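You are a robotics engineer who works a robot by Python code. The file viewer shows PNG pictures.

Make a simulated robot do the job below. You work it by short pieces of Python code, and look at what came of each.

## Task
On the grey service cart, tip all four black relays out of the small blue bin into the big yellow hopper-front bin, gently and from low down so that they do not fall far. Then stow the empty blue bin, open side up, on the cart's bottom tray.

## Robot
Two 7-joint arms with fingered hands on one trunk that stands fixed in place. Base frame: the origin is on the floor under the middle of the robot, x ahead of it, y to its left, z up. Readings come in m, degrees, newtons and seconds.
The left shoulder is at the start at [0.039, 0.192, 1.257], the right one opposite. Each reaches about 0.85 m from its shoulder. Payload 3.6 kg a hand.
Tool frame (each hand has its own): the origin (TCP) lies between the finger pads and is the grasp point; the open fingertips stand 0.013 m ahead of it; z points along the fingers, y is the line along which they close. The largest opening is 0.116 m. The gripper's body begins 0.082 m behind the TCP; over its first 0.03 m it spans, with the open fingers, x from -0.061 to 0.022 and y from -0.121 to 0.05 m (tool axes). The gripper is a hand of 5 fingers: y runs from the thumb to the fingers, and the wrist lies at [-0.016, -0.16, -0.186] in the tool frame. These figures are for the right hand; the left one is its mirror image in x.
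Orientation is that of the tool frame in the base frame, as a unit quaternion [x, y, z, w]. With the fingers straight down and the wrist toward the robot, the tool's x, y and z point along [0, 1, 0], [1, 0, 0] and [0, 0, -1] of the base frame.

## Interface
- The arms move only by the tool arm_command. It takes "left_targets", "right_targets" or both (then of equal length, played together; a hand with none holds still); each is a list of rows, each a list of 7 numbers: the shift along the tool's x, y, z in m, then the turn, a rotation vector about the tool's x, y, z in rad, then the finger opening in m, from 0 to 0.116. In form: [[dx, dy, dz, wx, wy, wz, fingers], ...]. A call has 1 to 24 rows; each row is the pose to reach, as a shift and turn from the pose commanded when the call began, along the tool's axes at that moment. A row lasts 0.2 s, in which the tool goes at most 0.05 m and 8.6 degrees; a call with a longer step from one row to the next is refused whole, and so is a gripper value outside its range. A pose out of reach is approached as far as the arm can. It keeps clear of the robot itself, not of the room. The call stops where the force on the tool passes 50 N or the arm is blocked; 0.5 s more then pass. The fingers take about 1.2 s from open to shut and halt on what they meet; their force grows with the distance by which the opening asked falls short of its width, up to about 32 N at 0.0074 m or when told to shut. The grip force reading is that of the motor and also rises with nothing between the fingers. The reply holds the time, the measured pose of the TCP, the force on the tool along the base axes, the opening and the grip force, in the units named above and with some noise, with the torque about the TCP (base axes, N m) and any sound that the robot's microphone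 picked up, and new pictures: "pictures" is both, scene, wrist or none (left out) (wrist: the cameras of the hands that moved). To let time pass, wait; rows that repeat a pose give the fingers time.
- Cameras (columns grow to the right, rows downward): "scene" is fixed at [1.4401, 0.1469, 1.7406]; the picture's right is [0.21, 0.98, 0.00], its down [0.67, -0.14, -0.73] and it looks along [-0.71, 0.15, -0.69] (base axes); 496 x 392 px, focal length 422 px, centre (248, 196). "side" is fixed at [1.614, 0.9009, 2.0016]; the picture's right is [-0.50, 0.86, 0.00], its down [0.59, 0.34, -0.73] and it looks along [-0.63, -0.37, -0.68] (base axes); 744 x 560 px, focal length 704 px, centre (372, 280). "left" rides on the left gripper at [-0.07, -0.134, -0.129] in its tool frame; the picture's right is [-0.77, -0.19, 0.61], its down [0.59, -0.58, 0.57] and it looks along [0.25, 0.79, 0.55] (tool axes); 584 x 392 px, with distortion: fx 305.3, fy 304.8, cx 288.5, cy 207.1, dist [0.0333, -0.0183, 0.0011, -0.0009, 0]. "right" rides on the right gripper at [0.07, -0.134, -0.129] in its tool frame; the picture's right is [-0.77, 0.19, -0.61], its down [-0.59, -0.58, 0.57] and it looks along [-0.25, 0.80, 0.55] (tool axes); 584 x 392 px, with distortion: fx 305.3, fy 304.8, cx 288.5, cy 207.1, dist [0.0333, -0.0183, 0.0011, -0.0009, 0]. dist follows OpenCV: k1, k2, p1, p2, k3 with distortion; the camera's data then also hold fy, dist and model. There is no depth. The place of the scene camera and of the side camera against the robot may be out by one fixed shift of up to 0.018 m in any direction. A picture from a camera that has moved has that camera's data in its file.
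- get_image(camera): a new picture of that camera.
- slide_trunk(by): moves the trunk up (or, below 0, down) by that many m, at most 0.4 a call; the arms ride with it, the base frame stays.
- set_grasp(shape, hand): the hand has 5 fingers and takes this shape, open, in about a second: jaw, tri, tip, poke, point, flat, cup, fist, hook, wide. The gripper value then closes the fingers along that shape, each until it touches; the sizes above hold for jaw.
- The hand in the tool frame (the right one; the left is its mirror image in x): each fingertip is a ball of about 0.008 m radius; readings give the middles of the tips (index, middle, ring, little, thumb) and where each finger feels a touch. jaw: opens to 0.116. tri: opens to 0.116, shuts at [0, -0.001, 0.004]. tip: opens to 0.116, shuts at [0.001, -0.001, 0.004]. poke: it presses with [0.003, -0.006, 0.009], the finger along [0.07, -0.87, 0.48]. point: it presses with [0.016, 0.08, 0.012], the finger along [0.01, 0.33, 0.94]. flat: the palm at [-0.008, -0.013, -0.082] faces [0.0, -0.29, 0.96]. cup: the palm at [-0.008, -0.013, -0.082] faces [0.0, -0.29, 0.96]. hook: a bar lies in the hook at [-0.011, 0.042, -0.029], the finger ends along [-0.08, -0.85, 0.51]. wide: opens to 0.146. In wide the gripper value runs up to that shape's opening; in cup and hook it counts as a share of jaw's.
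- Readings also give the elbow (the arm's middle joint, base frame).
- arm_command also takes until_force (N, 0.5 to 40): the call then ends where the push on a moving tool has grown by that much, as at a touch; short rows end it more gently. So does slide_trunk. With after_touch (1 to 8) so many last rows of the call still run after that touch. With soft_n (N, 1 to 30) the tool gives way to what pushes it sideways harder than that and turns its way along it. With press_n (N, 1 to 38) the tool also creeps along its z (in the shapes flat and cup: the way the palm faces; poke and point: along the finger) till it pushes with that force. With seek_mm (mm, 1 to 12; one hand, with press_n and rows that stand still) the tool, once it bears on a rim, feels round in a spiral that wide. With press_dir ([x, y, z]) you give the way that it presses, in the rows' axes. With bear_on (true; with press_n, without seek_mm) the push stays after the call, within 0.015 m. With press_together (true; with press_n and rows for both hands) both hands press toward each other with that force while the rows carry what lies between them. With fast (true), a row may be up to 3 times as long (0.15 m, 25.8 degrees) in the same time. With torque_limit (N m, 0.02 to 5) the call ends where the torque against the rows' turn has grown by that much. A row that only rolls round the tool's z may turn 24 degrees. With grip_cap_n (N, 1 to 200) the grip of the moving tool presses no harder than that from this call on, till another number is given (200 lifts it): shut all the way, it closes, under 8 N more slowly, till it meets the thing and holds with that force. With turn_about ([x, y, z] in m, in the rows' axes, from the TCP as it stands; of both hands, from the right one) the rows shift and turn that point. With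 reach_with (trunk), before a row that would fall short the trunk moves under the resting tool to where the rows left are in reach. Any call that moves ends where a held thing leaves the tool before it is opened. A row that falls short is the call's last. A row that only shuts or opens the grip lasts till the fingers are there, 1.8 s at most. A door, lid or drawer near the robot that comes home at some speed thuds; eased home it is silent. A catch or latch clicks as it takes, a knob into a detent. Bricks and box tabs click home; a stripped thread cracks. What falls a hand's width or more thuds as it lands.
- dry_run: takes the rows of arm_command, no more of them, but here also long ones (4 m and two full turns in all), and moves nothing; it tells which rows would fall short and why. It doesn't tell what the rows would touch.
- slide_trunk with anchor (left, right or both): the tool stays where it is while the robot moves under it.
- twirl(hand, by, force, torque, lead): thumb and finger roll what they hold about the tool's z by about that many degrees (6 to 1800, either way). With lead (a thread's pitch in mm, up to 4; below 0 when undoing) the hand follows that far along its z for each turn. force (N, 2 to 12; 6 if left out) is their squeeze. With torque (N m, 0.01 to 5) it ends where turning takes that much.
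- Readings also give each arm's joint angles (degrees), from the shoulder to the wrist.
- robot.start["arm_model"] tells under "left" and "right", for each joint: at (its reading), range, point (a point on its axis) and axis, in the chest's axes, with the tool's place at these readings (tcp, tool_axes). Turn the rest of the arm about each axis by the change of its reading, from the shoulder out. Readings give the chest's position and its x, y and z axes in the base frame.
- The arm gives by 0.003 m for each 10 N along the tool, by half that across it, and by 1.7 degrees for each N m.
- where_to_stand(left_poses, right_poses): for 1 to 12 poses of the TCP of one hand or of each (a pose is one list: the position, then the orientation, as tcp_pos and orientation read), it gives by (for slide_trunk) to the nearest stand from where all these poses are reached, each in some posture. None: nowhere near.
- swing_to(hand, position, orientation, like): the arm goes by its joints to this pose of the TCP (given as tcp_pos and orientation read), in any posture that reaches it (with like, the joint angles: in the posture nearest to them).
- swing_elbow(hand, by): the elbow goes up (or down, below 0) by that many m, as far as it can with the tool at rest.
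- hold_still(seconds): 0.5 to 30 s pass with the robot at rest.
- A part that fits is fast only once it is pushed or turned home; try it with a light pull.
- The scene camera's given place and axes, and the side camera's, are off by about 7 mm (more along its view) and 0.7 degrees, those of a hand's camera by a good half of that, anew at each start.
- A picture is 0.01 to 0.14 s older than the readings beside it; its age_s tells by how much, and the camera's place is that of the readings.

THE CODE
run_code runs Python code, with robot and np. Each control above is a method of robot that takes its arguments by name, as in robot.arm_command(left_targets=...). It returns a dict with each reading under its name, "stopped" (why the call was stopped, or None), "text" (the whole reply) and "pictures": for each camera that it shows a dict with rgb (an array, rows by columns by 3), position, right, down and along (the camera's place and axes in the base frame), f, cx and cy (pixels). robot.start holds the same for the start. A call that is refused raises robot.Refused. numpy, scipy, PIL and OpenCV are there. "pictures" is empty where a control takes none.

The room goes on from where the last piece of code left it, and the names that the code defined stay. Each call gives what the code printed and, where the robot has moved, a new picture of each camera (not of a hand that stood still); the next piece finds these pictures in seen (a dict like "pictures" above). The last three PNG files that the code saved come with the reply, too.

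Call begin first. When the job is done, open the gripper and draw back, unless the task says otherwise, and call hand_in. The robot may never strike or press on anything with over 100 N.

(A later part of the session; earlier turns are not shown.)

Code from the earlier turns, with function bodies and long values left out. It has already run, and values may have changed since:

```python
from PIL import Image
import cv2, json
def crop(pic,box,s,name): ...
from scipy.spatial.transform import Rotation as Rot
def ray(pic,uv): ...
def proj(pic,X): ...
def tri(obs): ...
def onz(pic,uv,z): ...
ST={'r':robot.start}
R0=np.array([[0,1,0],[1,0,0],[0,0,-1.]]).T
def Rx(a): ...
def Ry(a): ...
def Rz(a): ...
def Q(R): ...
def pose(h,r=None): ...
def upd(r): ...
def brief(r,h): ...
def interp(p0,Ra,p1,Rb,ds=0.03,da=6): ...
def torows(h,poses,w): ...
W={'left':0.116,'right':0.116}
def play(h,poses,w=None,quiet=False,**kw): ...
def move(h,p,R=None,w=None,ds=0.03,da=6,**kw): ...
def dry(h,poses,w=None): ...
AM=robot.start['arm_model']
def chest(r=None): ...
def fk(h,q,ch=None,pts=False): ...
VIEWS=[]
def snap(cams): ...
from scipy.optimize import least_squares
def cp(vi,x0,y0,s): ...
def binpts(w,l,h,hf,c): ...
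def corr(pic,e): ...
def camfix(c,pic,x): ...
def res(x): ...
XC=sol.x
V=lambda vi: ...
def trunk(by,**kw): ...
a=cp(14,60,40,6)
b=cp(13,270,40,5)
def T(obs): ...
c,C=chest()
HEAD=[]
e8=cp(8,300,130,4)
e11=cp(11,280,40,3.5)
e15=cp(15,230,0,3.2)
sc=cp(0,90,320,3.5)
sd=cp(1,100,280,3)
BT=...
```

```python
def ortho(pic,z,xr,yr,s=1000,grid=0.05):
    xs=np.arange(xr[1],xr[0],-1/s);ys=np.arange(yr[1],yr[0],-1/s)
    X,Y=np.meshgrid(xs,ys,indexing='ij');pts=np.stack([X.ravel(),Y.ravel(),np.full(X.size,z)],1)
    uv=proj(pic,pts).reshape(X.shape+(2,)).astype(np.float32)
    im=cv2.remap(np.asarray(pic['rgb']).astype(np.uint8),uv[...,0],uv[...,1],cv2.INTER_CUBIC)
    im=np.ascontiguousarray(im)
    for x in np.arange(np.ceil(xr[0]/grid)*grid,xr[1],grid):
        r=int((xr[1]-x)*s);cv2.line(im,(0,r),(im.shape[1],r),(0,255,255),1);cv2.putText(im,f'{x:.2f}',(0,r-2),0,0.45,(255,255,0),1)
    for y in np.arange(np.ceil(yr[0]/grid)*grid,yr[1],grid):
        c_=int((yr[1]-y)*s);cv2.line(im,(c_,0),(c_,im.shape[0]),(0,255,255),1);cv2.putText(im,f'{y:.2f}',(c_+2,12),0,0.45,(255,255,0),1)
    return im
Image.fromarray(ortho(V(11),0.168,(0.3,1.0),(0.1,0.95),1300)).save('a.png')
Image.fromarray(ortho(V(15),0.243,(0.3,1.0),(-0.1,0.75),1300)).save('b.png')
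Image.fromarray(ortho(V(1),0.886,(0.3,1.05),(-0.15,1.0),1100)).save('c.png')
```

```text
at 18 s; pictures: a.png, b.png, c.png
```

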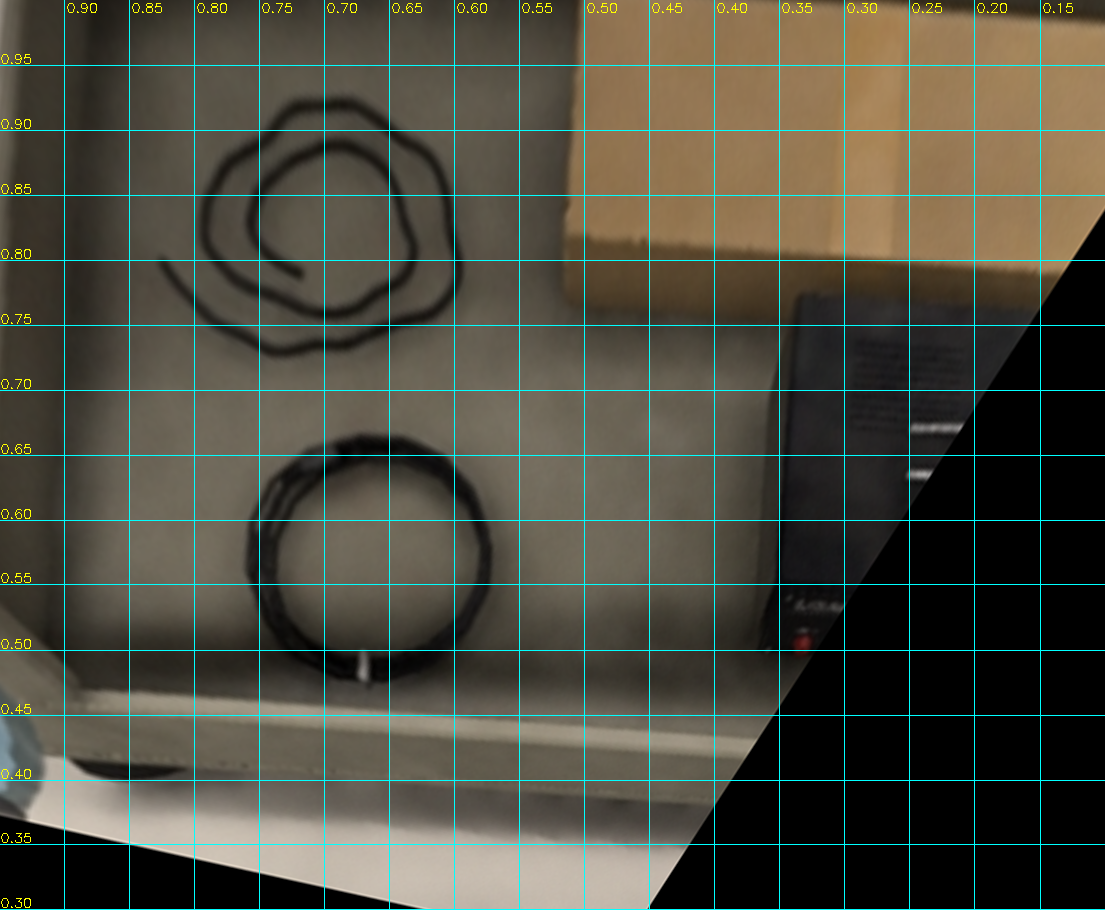

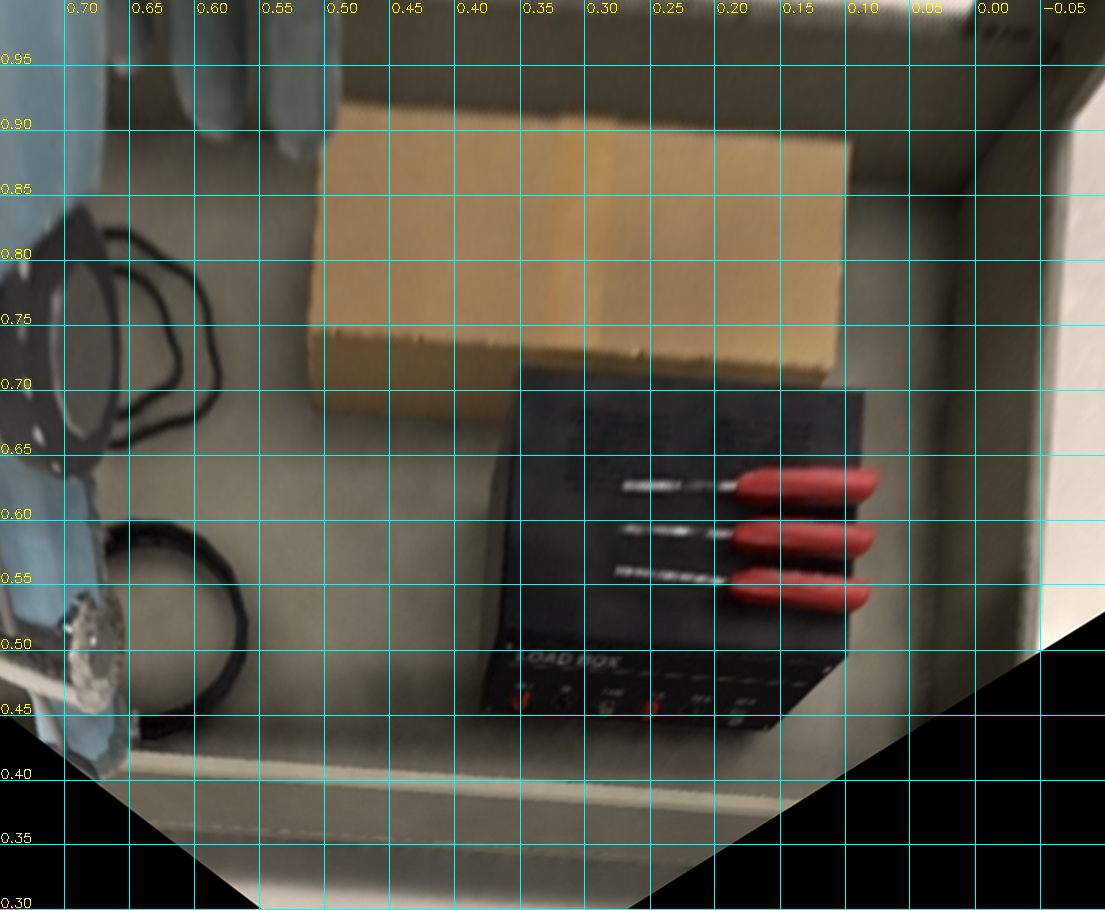

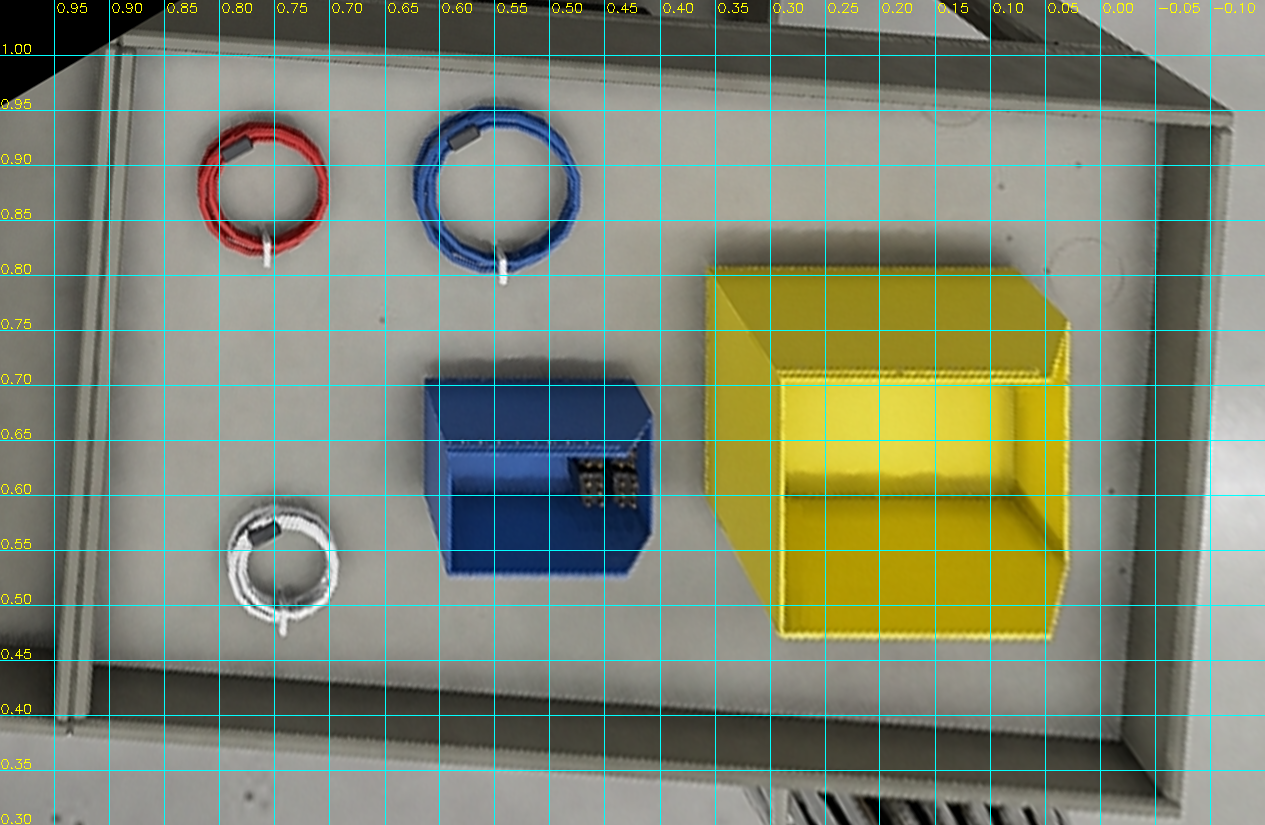

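```python
def Rg(psi,theta):return Rz(psi)@Rx(theta)@R0
def wts(poses):return robot.where_to_stand(left_poses=[list(map(float,p))+Q(R) for p,R in poses])['text']
print('now at -0.34')
for psi in (0,45,70,90):
    for a_ in (20,40):
        print('stow',psi,a_,wts([([0.52,0.49,0.21],Rg(psi,-a_))]))
for a_,y in((0,0.51),(10,0.52),(20,0.53),(30,0.56)):
    print('pick',a_,y,wts([([0.651,y,0.93],Rg(0,-a_))]))
_t=np.array([[0,0.0137,1.2571,2.92],[-0.1,0.0351,1.1585,6.59],[-0.22,0.0708,1.0368,13.67],[-0.34,0.1195,0.9184,23.3]])
_pf=[np.polyfit(_t[:,0],_t[:,i],2) for i in(1,2,3)]
def chest_at(t):
    x,z,b=[np.polyval(p,t) for p in _pf];return np.array([x,0,z]),Ry(b)
RNG=np.array(AM['left']['range'])
def ik(h,p,R,q0,ch,w=0.0005):
    def f(q):
        pp,RR=fk(h,q,ch);return np.r_[(pp-p),0.2*Rot.from_matrix(R.T@RR).as_rotvec(),w*np.radians(q-q0)]
    s=least_squares(f,np.clip(q0,RNG[:,0]+2,RNG[:,1]-2),bounds=(RNG[:,0]+1,RNG[:,1]-1),x_scale=30,max_nfev=80)
    return s.x,np.linalg.norm(s.fun[:6])
q=np.array([16.8, 82.1, 22.1, 81.3, 82.1, -75.7, -7.5])
for t in(-0.15,-0.2,-0.25):
    print('trunk',t)
    q=np.array([16.8, 82.1, 22.1, 81.3, 82.1, -75.7, -7.5])
    for p,R in [([0.651,0.515,0.93],Rg(0,-5)),([0.55,0.5,0.93],Rg(20,-40)),([0.70,0.38,1.1],Rg(0,-40)),([0.70,0.3,1.06],Rg(0,0)),([0.70,0.22,1.06],Rg(0,40)),([0.70,0.14,1.04],Rg(0,80)),([0.70,0.11,1.02],Rg(0,100))]:
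        q,e=ik('left',np.array(p),R,q,chest_at(t));print(p,q.round(0),round(e,4),fk('left',q,chest_at(t),True)[2][3])
```

```text
now at -0.34
stow 0 20 by: None
stow 0 40 by: None
stow 45 20 by: -0.1
stow 45 40 by: -0.1
stow 70 20 by: -0.1
stow 70 40 by: -0.1
stow 90 20 by: -0.1
stow 90 40 by: -0.1
pick 0 0.51 by: 0.0
pick 10 0.52 by: 0.0
pick 20 0.53 by: None
pick 30 0.56 by: None
trunk -0.15
[0.651, 0.515, 0.93] [ 43.  65.   4.  63.  70. -66. -13.] 0.0 [0.2324 0.4525 1.0248]
[0.55, 0.5, 0.93] [ 13.  54.  36.  88.  75. -68.  19.] 0.0 [0.1215 0.4519 0.9367]
[0.7, 0.38, 1.1] [ 70.  56.  13.  50.  69. -85.   7.] 0.0 [0.3209 0.3958 1.083 ]
[0.7, 0.3, 1.06] [ 67.  52.  -7.  83.  45. -89.  16.] 0.0 [0.3308 0.3776 1.0557]
[0.7, 0.22, 1.06] [  80.   43.  -36.   90.   18. -102.   15.] 0.0 [0.3757 0.3091 1.078 ]
[0.7, 0.14, 1.04] [  87.   27.  -65.   78.   -4. -109.    6.] 0.0 [0.3996 0.2123 1.0755]
[0.7, 0.11, 1.02] [  88.   19.  -79.   67.  -11. -108.    1.] 0.0 [0.3972 0.1698 1.0575]
trunk -0.2
[0.651, 0.515, 0.93] [ 45.  71.   6.  67.  73. -70. -10.] 0.0 [0.2392 0.4639 0.9979]
[0.55, 0.5, 0.93] [ 16.  57.  43.  91.  75. -75.  23.] 0.0 [0.1405 0.4604 0.9005]
[0.7, 0.38, 1.1] [ 77.  61.   9.  50.  72. -88.  11.] 0.0 [0.3326 0.4032 1.062 ]
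[0.7, 0.3, 1.06] [ 76.  58. -10.  83.  50. -92.  19.] 0.0 [0.3463 0.3868 1.043 ]
[0.7, 0.22, 1.06] [  90.   48.  -39.   91.   25. -105.   15.] 0.0 [0.3922 0.3157 1.0691]
[0.7, 0.14, 1.04] [  97.   32.  -68.   83.    4. -113.    6.] 0.0 [0.4186 0.2214 1.0682]
[0.7, 0.11, 1.02] [  98.   25.  -82.   76.   -3. -113.    0.] 0.0 [0.4201 0.1828 1.0517]
trunk -0.25
[0.651, 0.515, 0.93] [ 49.  77.   7.  69.  76. -75.  -7.] 0.0 [0.2489 0.4725 0.974 ]
[0.55, 0.5, 0.93] [ 21.  60.  49.  93.  76. -83.  27.] 0.0 [0.1671 0.4678 0.8663]
[0.7, 0.38, 1.1] [ 89.  61.  15.  49.  63. -96.  11.] 0.0 [0.3603 0.3918 1.0397]
[0.7, 0.3, 1.06] [  85.   57.   -5.   82.   47. -101.   15.] 0.0 [0.3777 0.3716 1.013 ]
[0.7, 0.22, 1.06] [  97.   48.  -34.   91.   25. -111.   10.] 0.0 [0.4139 0.3068 1.0393]
[0.7, 0.14, 1.04] [  91.   24.  -42.   86.  -22. -114.  -20.] 0.0 [0.4338 0.1967 0.961 ]
[0.7, 0.11, 1.02] [  90.   23.  -56.   82.  -29. -112.  -24.] 0.0 [0.4311 0.186  0.947 ]
at 18 s; pictures: scene, side
```

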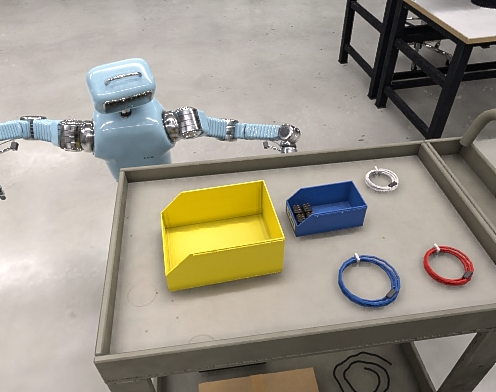

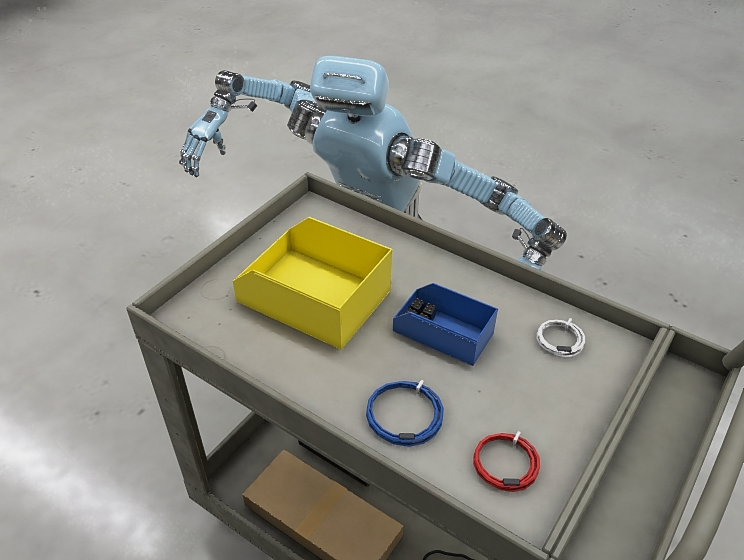

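```python
move('left',[0.24,0.58,0.80],Rg(0,0))
trunk(0.18)
move('left',[0.25,0.58,1.10],Rg(0,0))
r=upd(robot.set_grasp(shape='wide',hand='left'));W['left']=0.146;print(r['left_fingertips'],r['left_width'])
dry('left',[(np.array([0.45,0.52,1.08]),Rg(0,0)),(np.array([0.651,0.515,1.03]),Rg(0,0)),(np.array([0.651,0.515,0.93]),Rg(0,0)),(np.array([0.651,0.53,0.93]),Rg(0,-15)),(np.array([0.651,0.56,0.93]),Rg(0,-30))])
```

```text
t 20.3 stop None left pos [0.2393, 0.579, 0.804] q [0.71, 0.705, 0.0, -0.001] F [0.5, 0.2, -0.4] T [-0.01, 0.02, -0.03] w 0.1161 g 0.1 elb [-0.0833, 0.4099, 0.8391] j [-36.3, 43.0, 92.8, 104.9, 108.3, -84.9, -34.4]
trunk None [0.0508, -0.0003, 1.0995] [[0.9856, 0.0, -0.1693], [0.0, 1.0, -0.0001], [0.1693, 0.0001, 0.9856]] [-0.29, 0.472]
t 23.0 stop None left pos [0.2387, 0.5789, 0.9814] q [0.709, 0.705, -0.001, -0.001] F [1.0, 0.9, 0.2] T [0.02, 0.0, -0.01] w 0.1161 g 0.1 elb [-0.0955, 0.4418, 0.9939] j [-34.9, 51.9, 83.4, 105.3, 97.7, -86.9, -26.5]
t 23.0 stop None right pos [0.2972, -0.4498, 0.9591] q [0.707, 0.707, -0.003, 0.001] F [-1.3, -0.2, -0.3] T [0.02, -0.03, 0.01] w 0.1157 g 0.1 elb [-0.1139, -0.4357, 1.005] j [-40.5, 50.8, 73.8, 134.1, 89.7, -71.4, -0.4]
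t 24.3 stop None left pos [0.2496, 0.5804, 1.103] q [0.706, 0.708, -0.001, -0.001] F [0.0, 1.0, -1.3] T [0.06, -0.01, 0.0] w 0.1161 g 0.0 elb [-0.0598, 0.4794, 1.0747] j [-39.7, 68.3, 97.3, 95.1, 102.8, -95.2, -18.3]
[[-0.0087, 0.0812, -0.0047], [0.0105, 0.0795, -0.0054], [0.0271, 0.081, -0.0088], [0.0437, 0.0751, -0.0278], [-0.0004, -0.0788, -0.0028]] 0.139
left hand would fall short: row 4, 5 (row 4: joint 1, 5 at its end (1 is at the shoulder); short by 0.015 m and 16.0 degrees; the last pose is in reach with the trunk moved by -0.15 m; with reach_with the robot looks for a place from which the rows are in reach)
left fingertips at the last pose, as now bent (base frame): [[0.732, 0.553, 0.939], [0.732, 0.57, 0.929], [0.734, 0.588, 0.924], [0.728, 0.612, 0.934], [0.572, 0.561, 0.932]]
at 25 s; pictures: scene, right, left, side
```

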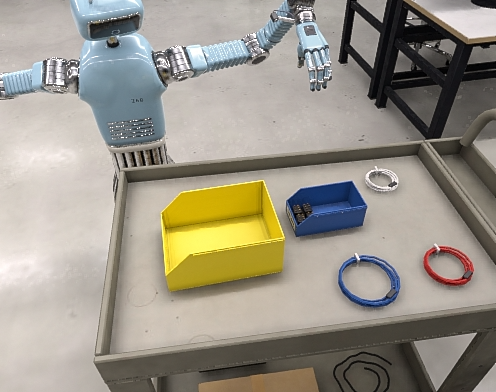

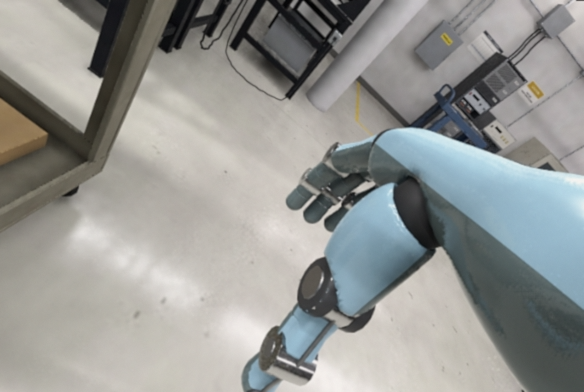

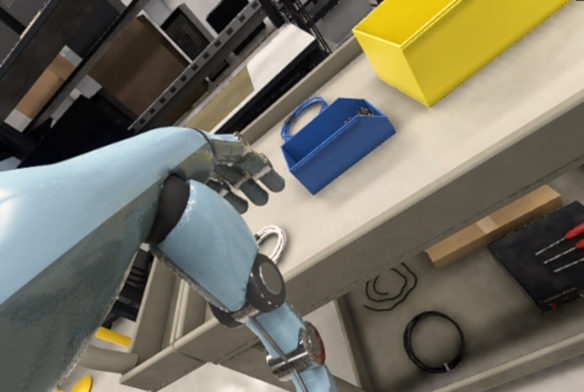

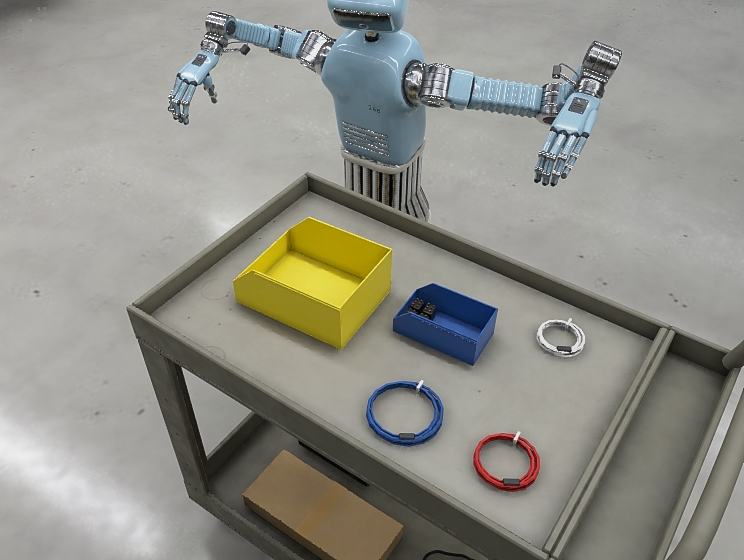

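```python
pp_=[(np.array([0.42,0.45,1.15]),Rg(-30,10)),(np.array([0.45,0.35,1.17]),Rg(-70,45))]
dry('left',pp_)
for p,R in pp_:move('left',p,R)
snap(['side'])
def toolview(pic,h,xplane,name,yr=(-0.22,0.12),zr=(-0.25,0.04),s=3000):
    p,R=pose(h)
    ys=np.arange(yr[0],yr[1],1/s);zs=np.arange(zr[0],zr[1],1/s)
    Z,Y=np.meshgrid(zs,ys,indexing='ij');pts=np.stack([np.full(Y.size,xplane),Y.ravel(),Z.ravel()],1)@R.T+p
    uv=proj(pic,pts).reshape(Y.shape+(2,)).astype(np.float32)
    im=np.ascontiguousarray(cv2.remap(np.asarray(pic['rgb']).astype(np.uint8),uv[...,0],uv[...,1],cv2.INTER_CUBIC))
    for y in np.arange(-0.2,0.13,0.02):
        c_=int((y-yr[0])*s);cv2.line(im,(c_,0),(c_,im.shape[0]),(255,255,0),1);cv2.putText(im,f'{y:.2f}',(c_+2,12),0,0.45,(255,0,0),1)
    for z in np.arange(-0.24,0.05,0.02):
        r=int((z-zr[0])*s);cv2.line(im,(0,r),(im.shape[1],r),(255,255,0),1);cv2.putText(im,f'{z:.2f}',(0,r-2),0,0.45,(255,0,0),1)
    for t in ST['r'][h+'_fingertips']:cv2.circle(im,(int((t[1]-yr[0])*s),int((t[2]-zr[0])*s)),int(0.008*s),(255,0,0),1)
    Image.fromarray(im).save(name)
toolview(V(len(VIEWS)-1),'left',0.01,'a.png')
move('left',pose('left')[0],w=0.104);r=upd(robot.hold_still(seconds=1));print(r['left_fingertips'],r['left_width'])
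snap(['side']);toolview(V(len(VIEWS)-1),'left',0.01,'b.png')
```

```text
every row is in reach
left fingertips at the last pose, as now bent (base frame): [[0.467, 0.269, 1.165], [0.479, 0.275, 1.179], [0.488, 0.276, 1.195], [0.484, 0.281, 1.221], [0.42, 0.423, 1.17]]
t 27.3 stop None left pos [0.4202, 0.4485, 1.1512] q [0.864, 0.497, 0.076, -0.043] F [-0.1, 0.5, 0.4] T [-0.02, -0.02, 0.05] w 0.1411 g 0.0 elb [0.0515, 0.5035, 1.1559] j [-30.3, 93.1, 77.8, 94.1, 114.2, -81.2, -27.0]
t 29.6 stop None left pos [0.4489, 0.3509, 1.1682] q [0.909, 0.161, 0.379, -0.067] F [-0.3, 0.3, 0.1] T [-0.03, 0.06, 0.01] w 0.1411 g 0.1 elb [0.0562, 0.504, 1.1351] j [-22.3, 91.2, 70.7, 106.6, 125.6, -67.0, -70.4]
side view 16
t 30.9 stop None left pos [0.4486, 0.351, 1.1676] q [0.909, 0.162, 0.377, -0.067] F [0.2, 0.1, -0.5] T [0.01, 0.0, 0.0] w 0.1047 g 0.1 elb [0.0562, 0.505, 1.1324] j [-22.4, 91.1, 70.7, 106.7, 125.6, -67.0, -70.3]
[[-0.009, 0.0597, 0.0048], [0.0099, 0.0591, 0.0045], [0.0282, 0.0607, 0.0004], [0.0439, 0.063, -0.0166], [0.0004, -0.0599, 0.0028]] 0.1028
side view 17
at 32 s; pictures: scene, left, side, a.png, b.png
```

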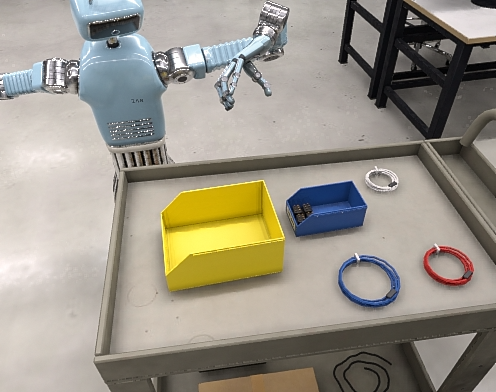

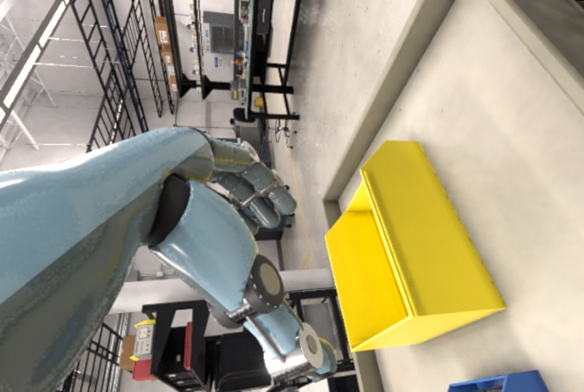

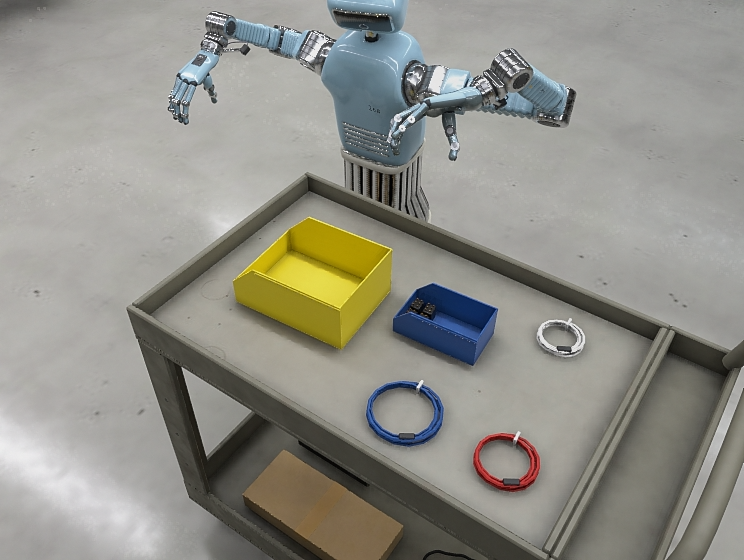

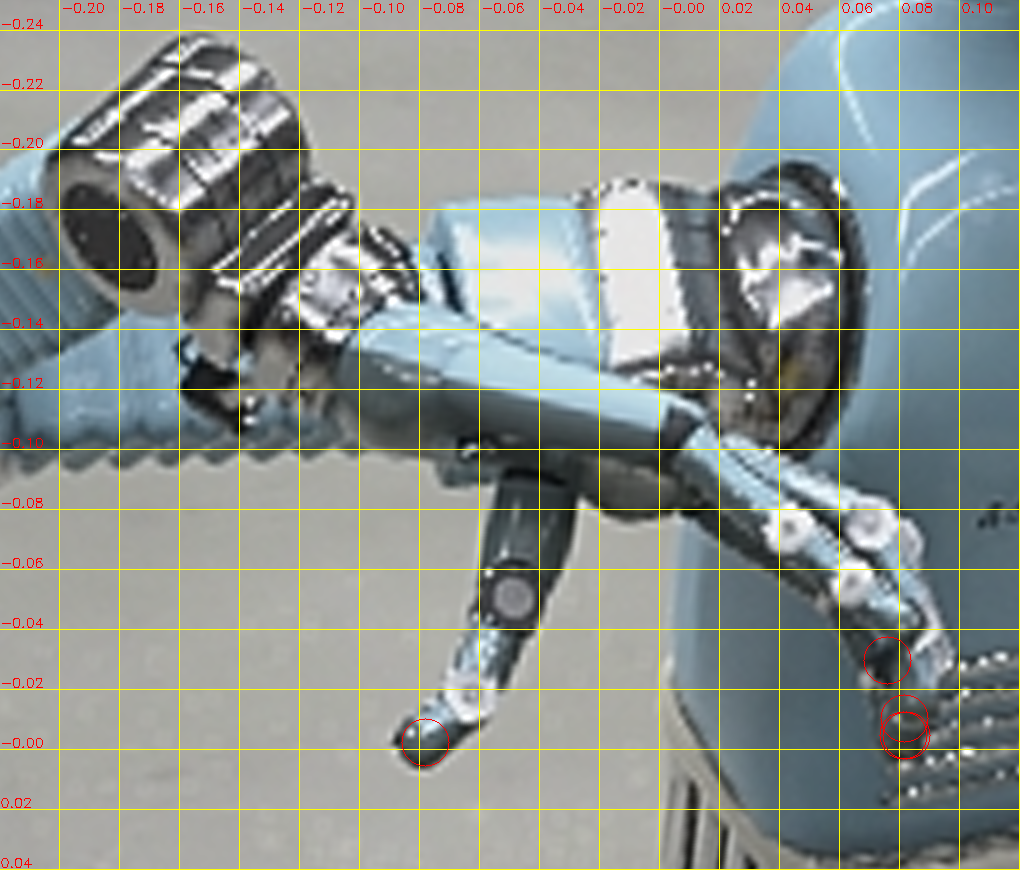

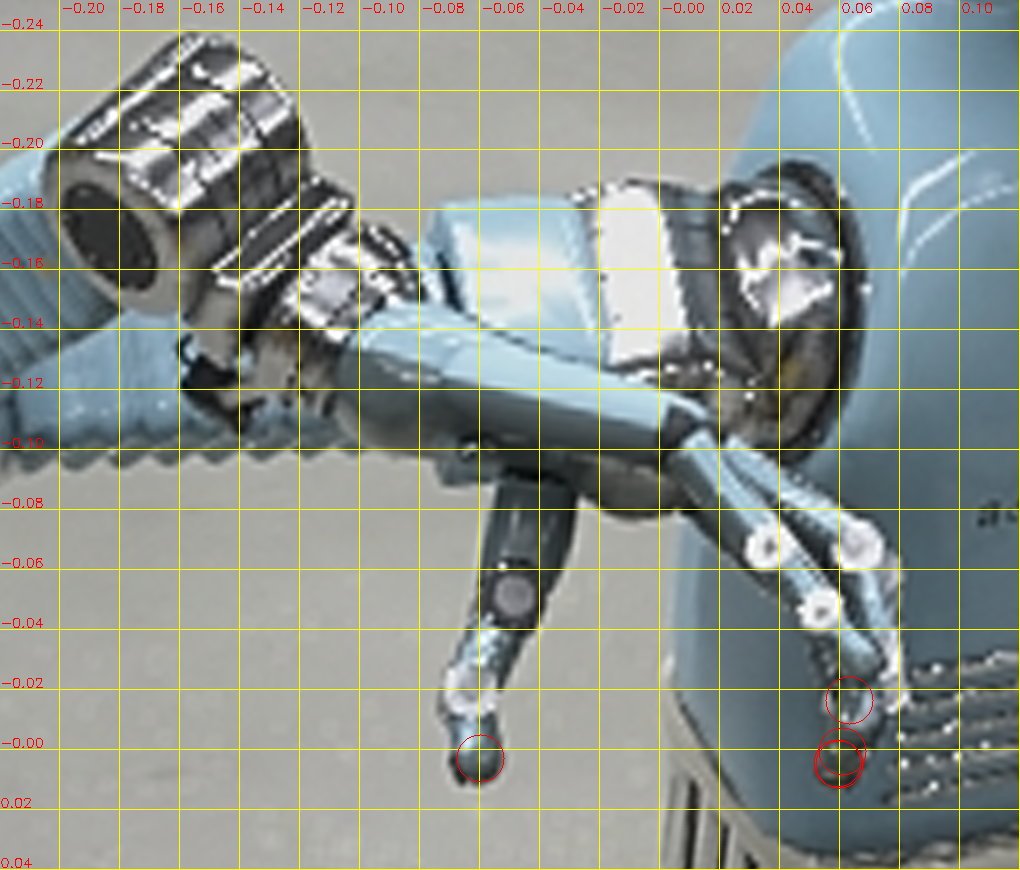

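```python
move('left',[0.46,0.42,1.16],Rg(-35,20),w=0.146)
q,e=ik('left',np.array([0.58,0.505,1.12]),Rg(0,0),np.array([40,70,10,70,70,-75,-10.]),chest());print(q,e)
r=upd(robot.swing_to(hand='left',position=[0.58,0.505,1.12],orientation=Q(Rg(0,0)),like=list(map(float,q))));brief(r,'left')
dry('left',[(np.array([0.651,0.505,1.03]),Rg(0,0)),(np.array([0.651,0.505,0.943]),Rg(0,0))])
move('left',[0.651,0.505,1.02],Rg(0,0))
snap(['left','side','scene'])
BD=XC[39:44]
EDG=[('btn','btf'),('btn','bbn'),('btf','bbf'),('bbn','bbf'),('bbn','fbn'),('bbf','fbf'),('fbn','fbf'),('fbn','ftn'),('fbf','ftf'),('ftn','ftf'),('ftn','cn'),('ftf','cf'),('cn','btn'),('cf','btf')]
def overlay(pic,bins,box,s,name,extra=()):
    im=Image.fromarray(np.asarray(pic['rgb']).astype(np.uint8)).crop(box);im=np.ascontiguousarray(im.resize((int(im.width*s),int(im.height*s)),Image.LANCZOS))
    f=lambda X:((proj(pic,X)+0.5-np.array(box[:2]))*s).astype(np.int32)
    for p,R,dims in bins:
        d=binpts(*dims)
        for a,b in EDG:
            X=np.linspace(d[a],d[b],8)@R.T+p
            if np.all((X-pic['position'])@pic['along']>0.03):cv2.polylines(im,[f(X)],False,(255,0,0),1)
    for X in extra:cv2.circle(im,tuple(map(int,f(X)[0])),4,(0,255,0),1)
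    Image.fromarray(im).save(name)
BLUE=(np.array([XC[36],XC[37],XC[27]]),Rz(XC[38]),BD);YEL=(np.array([XC[28],XC[29],XC[27]]),Rz(XC[30]),XC[31:36])
def tips(h='left'):
    p,R=pose(h);return np.array(ST['r'][h+'_fingertips'])@R.T+p
n=len(VIEWS)
overlay(V(n-3),[BLUE,YEL],(184,0,584,392),3,'a.png',tips());overlay(V(n-2),[BLUE,YEL],(360,180,560,380),5,'b.png',tips())
```

```text
t 33.9 stop None left pos [0.4599, 0.4203, 1.1591] q [0.875, 0.452, 0.154, -0.081] F [-0.5, 0.6, 0.0] T [0.02, -0.04, 0.01] w 0.1435 g 0.1 elb [0.0684, 0.4979, 1.1714] j [-29.5, 97.9, 75.1, 97.3, 111.4, -73.6, -30.7]
[ 52.4542  80.6548   9.0724  74.9089  72.6962 -87.8643  -3.4508] 7.125634150863295e-07
t 36.9 stop None left pos [0.5801, 0.5056, 1.119] q [0.708, 0.706, 0.0, 0.0] F [-0.2, 0.1, 0.6] T [0.02, -0.03, 0.0] w 0.1435 g 0.0 elb [0.185, 0.4844, 1.1377] j [51.4, 89.9, -2.7, 74.9, 84.8, -78.2, -1.5]
every row is in reach
left fingertips at the last pose, as now bent (base frame): [[0.732, 0.496, 0.949], [0.732, 0.515, 0.949], [0.733, 0.533, 0.954], [0.729, 0.55, 0.976], [0.572, 0.504, 0.947]]
t 38.3 stop None left pos [0.6497, 0.5049, 1.0209] q [0.708, 0.706, -0.001, 0.001] F [-0.5, -0.4, -0.1] T [0.02, 0.0, -0.01] w 0.1435 g 0.2 elb [0.2301, 0.4696, 1.0895] j [54.3, 79.2, -12.1, 67.4, 78.2, -67.6, -5.2]
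left view 18
side view 19
scene view 20
Traceback (most recent call last):
  File "code18", line 24, in <module>
    overlay(V(n-3),[BLUE,YEL],(184,0,584,392),3,'a.png',tips());overlay(V(n-2),[BLUE,YEL],(360,180,560,380),5,'b.png',tips())
    ~~~~~~~^^^^^^^^^^^^^^^^^^^^^^^^^^^^^^^^^^^^^^^^^^^^^^^^^^^^
  File "code18", line 17, in overlay
    if np.all((X-pic['position'])@pic['along']>0.03):cv2.polylines(im,[f(X)],False,(255,0,0),1)
                                                     ~~~~~~~~~~~~~^^^^^^^^^^^^^^^^^^^^^^^^^^^^^
cv2.error: OpenCV(4.12.0) :-1: error: (-5:Bad argument) in function 'polylines'
> Overload resolution failed:
>  - img marked as output argument, but provided NumPy array marked as readonly
>  - Expected Ptr<cv::UMat> for argument 'img'
at 38 s; pictures: scene, left, side
```

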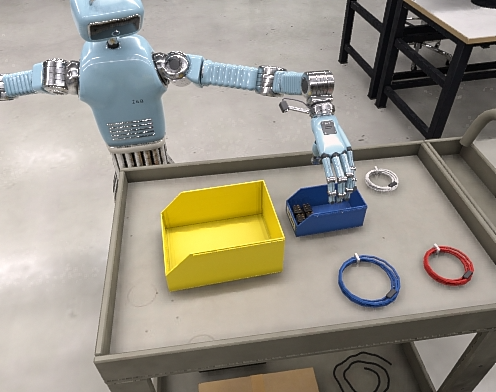

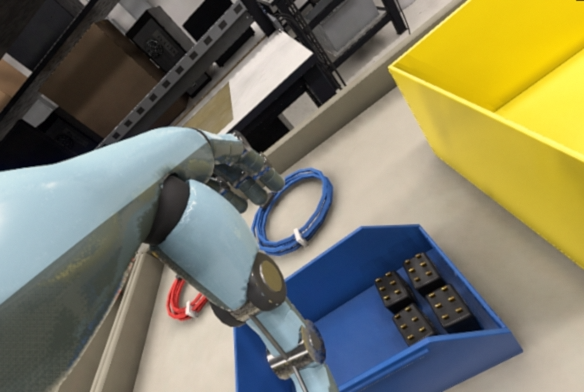

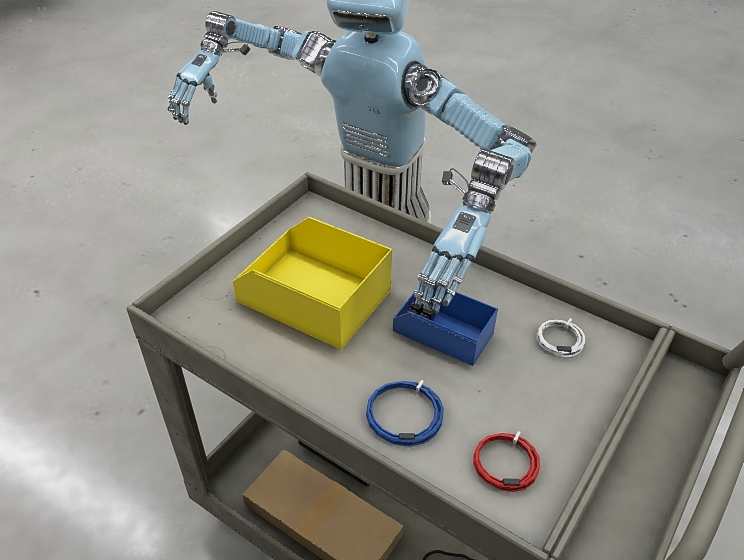

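```python
def overlay(pic,bins,box,s,name,extra=()):
    im=Image.fromarray(np.asarray(pic['rgb']).astype(np.uint8)).crop(box);im=np.array(im.resize((int(im.width*s),int(im.height*s)),Image.LANCZOS)).copy()
    f=lambda X:((proj(pic,X)+0.5-np.array(box[:2]))*s).astype(np.int32)
    for p,R,dims in bins:
        d=binpts(*dims)
        for a,b in EDG:
            X=np.linspace(d[a],d[b],8)@R.T+p
            Z=(X-pic['position'])@pic['along'];N=np.linalg.norm(X-pic['position'],axis=1)
            X=X[Z/N>0.55]
            if len(X)>1:cv2.polylines(im,[f(X)],False,(255,0,0),1)
    for X in extra:cv2.circle(im,tuple(map(int,f(X)[0])),4,(0,255,0),1)
    Image.fromarray(im).save(name)
overlay(V(18),[BLUE,YEL],(184,0,584,392),3,'a.png',tips());overlay(V(19),[BLUE,YEL],(360,180,560,380),5,'b.png',tips())
```

```text
at 38 s; pictures: a.png, b.png
```

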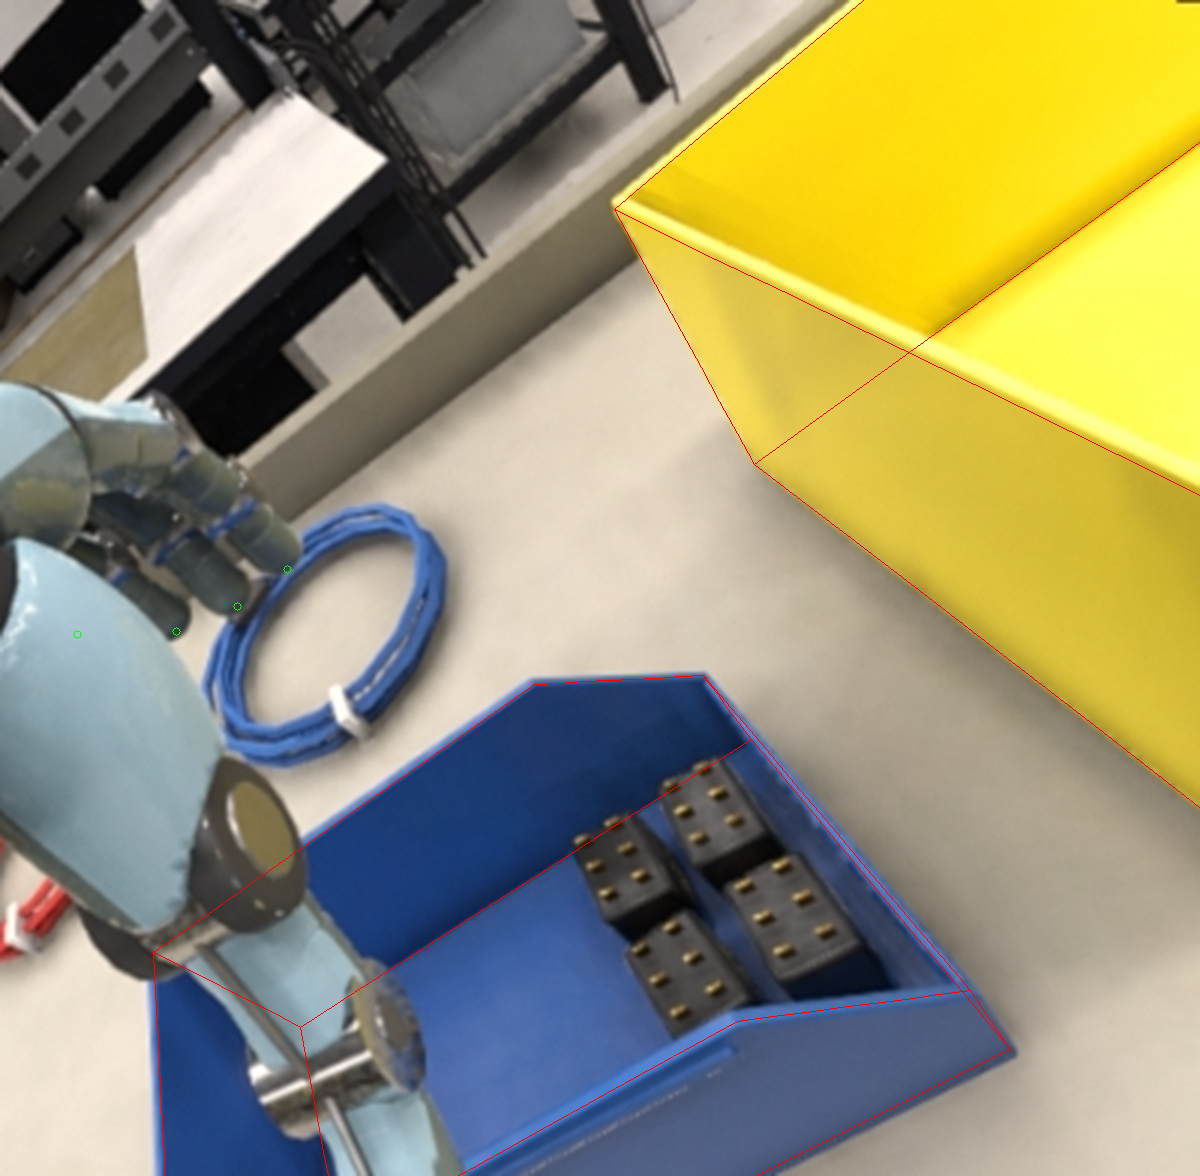

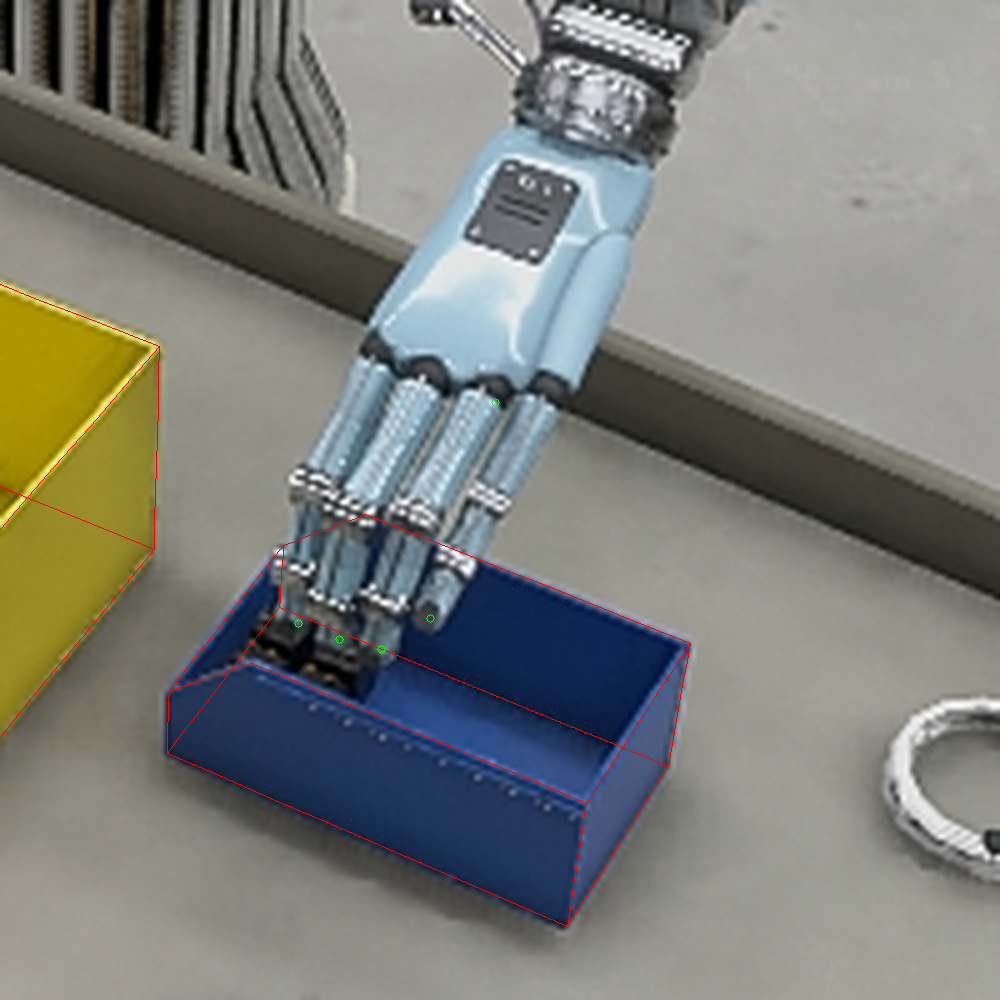

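```python
def still(t=2,h='left'):
    r=upd(robot.hold_still(seconds=t));print('F',r[h+'_contact_force'],'T',r[h+'_ft_torque'],'w',r[h+'_width'],'g',r[h+'_gripper_force']);return r
r=still(3);print(r['text'][:700])
move('left',[0.650,0.505,0.975],Rg(0,0),ds=0.015)
r=move('left',[0.650,0.505,0.943],Rg(0,0),ds=0.005,until_force=4)
print(r['text'][:900])
snap(['left','side'])
n=len(VIEWS)
overlay(V(n-2),[BLUE,YEL],(184,0,584,392),3,'a.png',tips());overlay(V(n-1),[BLUE,YEL],(360,180,560,380),5,'b.png',tips())
```

```text
F [0.5, -0.6, -0.5] T [-0.02, -0.01, -0.02] w 0.1435 g 0.1
time_s: 41.3
left_tcp_pos: [0.6503, 0.5052, 1.022]
left_orientation: [0.708, 0.706, 0.0, 0.001]
left_contact_force: [0.5, -0.6, -0.5]
left_mean force: [0.09, -0.15, 0.03]
left_ft_torque: [-0.02, -0.01, -0.02]
left_width: 0.1435
left_gripper_force: 0.1
left_shape: wide
left_fingertips: [[-0.0087, 0.0809, -0.0045], [0.0093, 0.081, -0.0054], [0.0279, 0.0823, -0.0107], [0.0448, 0.0777, -0.0325], [0.0002, -0.0789, -0.0026]]
left_joint angles: [54.4, 79.2, -12.1, 67.4, 78.1, -67.6, -5.1]
left_elbow: [0.2306, 0.4698, 1.092]
right_tcp_pos: [0.2979, -0.45, 0.9606]
right_orientation: [0.707, 0.707, -0.002, 0.002]
right_contact_force: [-0.3, -0.4, 0.2]
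right_mean force: [0.01, -0.03, -0.01]
right_ft_to
t 42.4 stop None left pos [0.6504, 0.5049, 0.9753] q [0.704, 0.71, 0.001, 0.001] F [-0.2, 0.6, -0.3] T [0.02, 0.0, -0.03] w 0.1435 g 0.1 elb [0.2195, 0.474, 1.07] j [47.0, 77.8, -10.9, 70.4, 77.2, -61.9, -3.5]
t 44.3 stop None left pos [0.6509, 0.5067, 0.9413] q [0.708, 0.707, -0.002, -0.003] F [0.7, -0.1, 0.3] T [-0.01, 0.0, -0.02] w 0.1435 g 0.0 elb [0.2146, 0.4732, 1.056] j [43.6, 76.2, -10.7, 70.5, 76.9, -59.0, -4.7]
time_s: 44.3
left_tcp_pos: [0.6509, 0.5067, 0.9413]
left_orientation: [0.708, 0.707, -0.002, -0.003]
left_contact_force: [0.7, -0.1, 0.3]
left_ft_torque: [-0.01, 0.0, -0.02]
left_width: 0.1435
left_gripper_force: 0.0
left_shape: wide
left_fingertips: [[-0.0087, 0.0809, -0.0045], [0.0093, 0.081, -0.0054], [0.0279, 0.0823, -0.0107], [0.0448, 0.0777, -0.0325], [0.0002, -0.0789, -0.0026]]
left_touch: [-, -, -, -, [-0.0034, -0.0537, -0.0169]]
left_joint angles: [43.6, 76.2, -10.7, 70.5, 76.9, -59.0, -4.7]
left_elbow: [0.2146, 0.4732, 1.056]
right_tcp_pos: [0.2978, -0.4501, 0.9606]
right_orientation: [0.707, 0.707, -0.002, 0.002]
right_contact_force: [-0.2, -0.4, -0.4]
right_ft_torque: [0.01, 0.04, 0.0]
right_width: 0.1157
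right_gripper_force: 0.0
right_shape: jaw
right_fingertips: [[0.0089, 0.0659, 0.0044], [-0.0092, 0.0661, 0.0056], [-0.0283, 0.0659, 0.0001], [-0.044, 0.0662, -0.0196], [-0.0
left view 21
side view 22
at 44 s; pictures: scene, left, side, a.png, b.png
```

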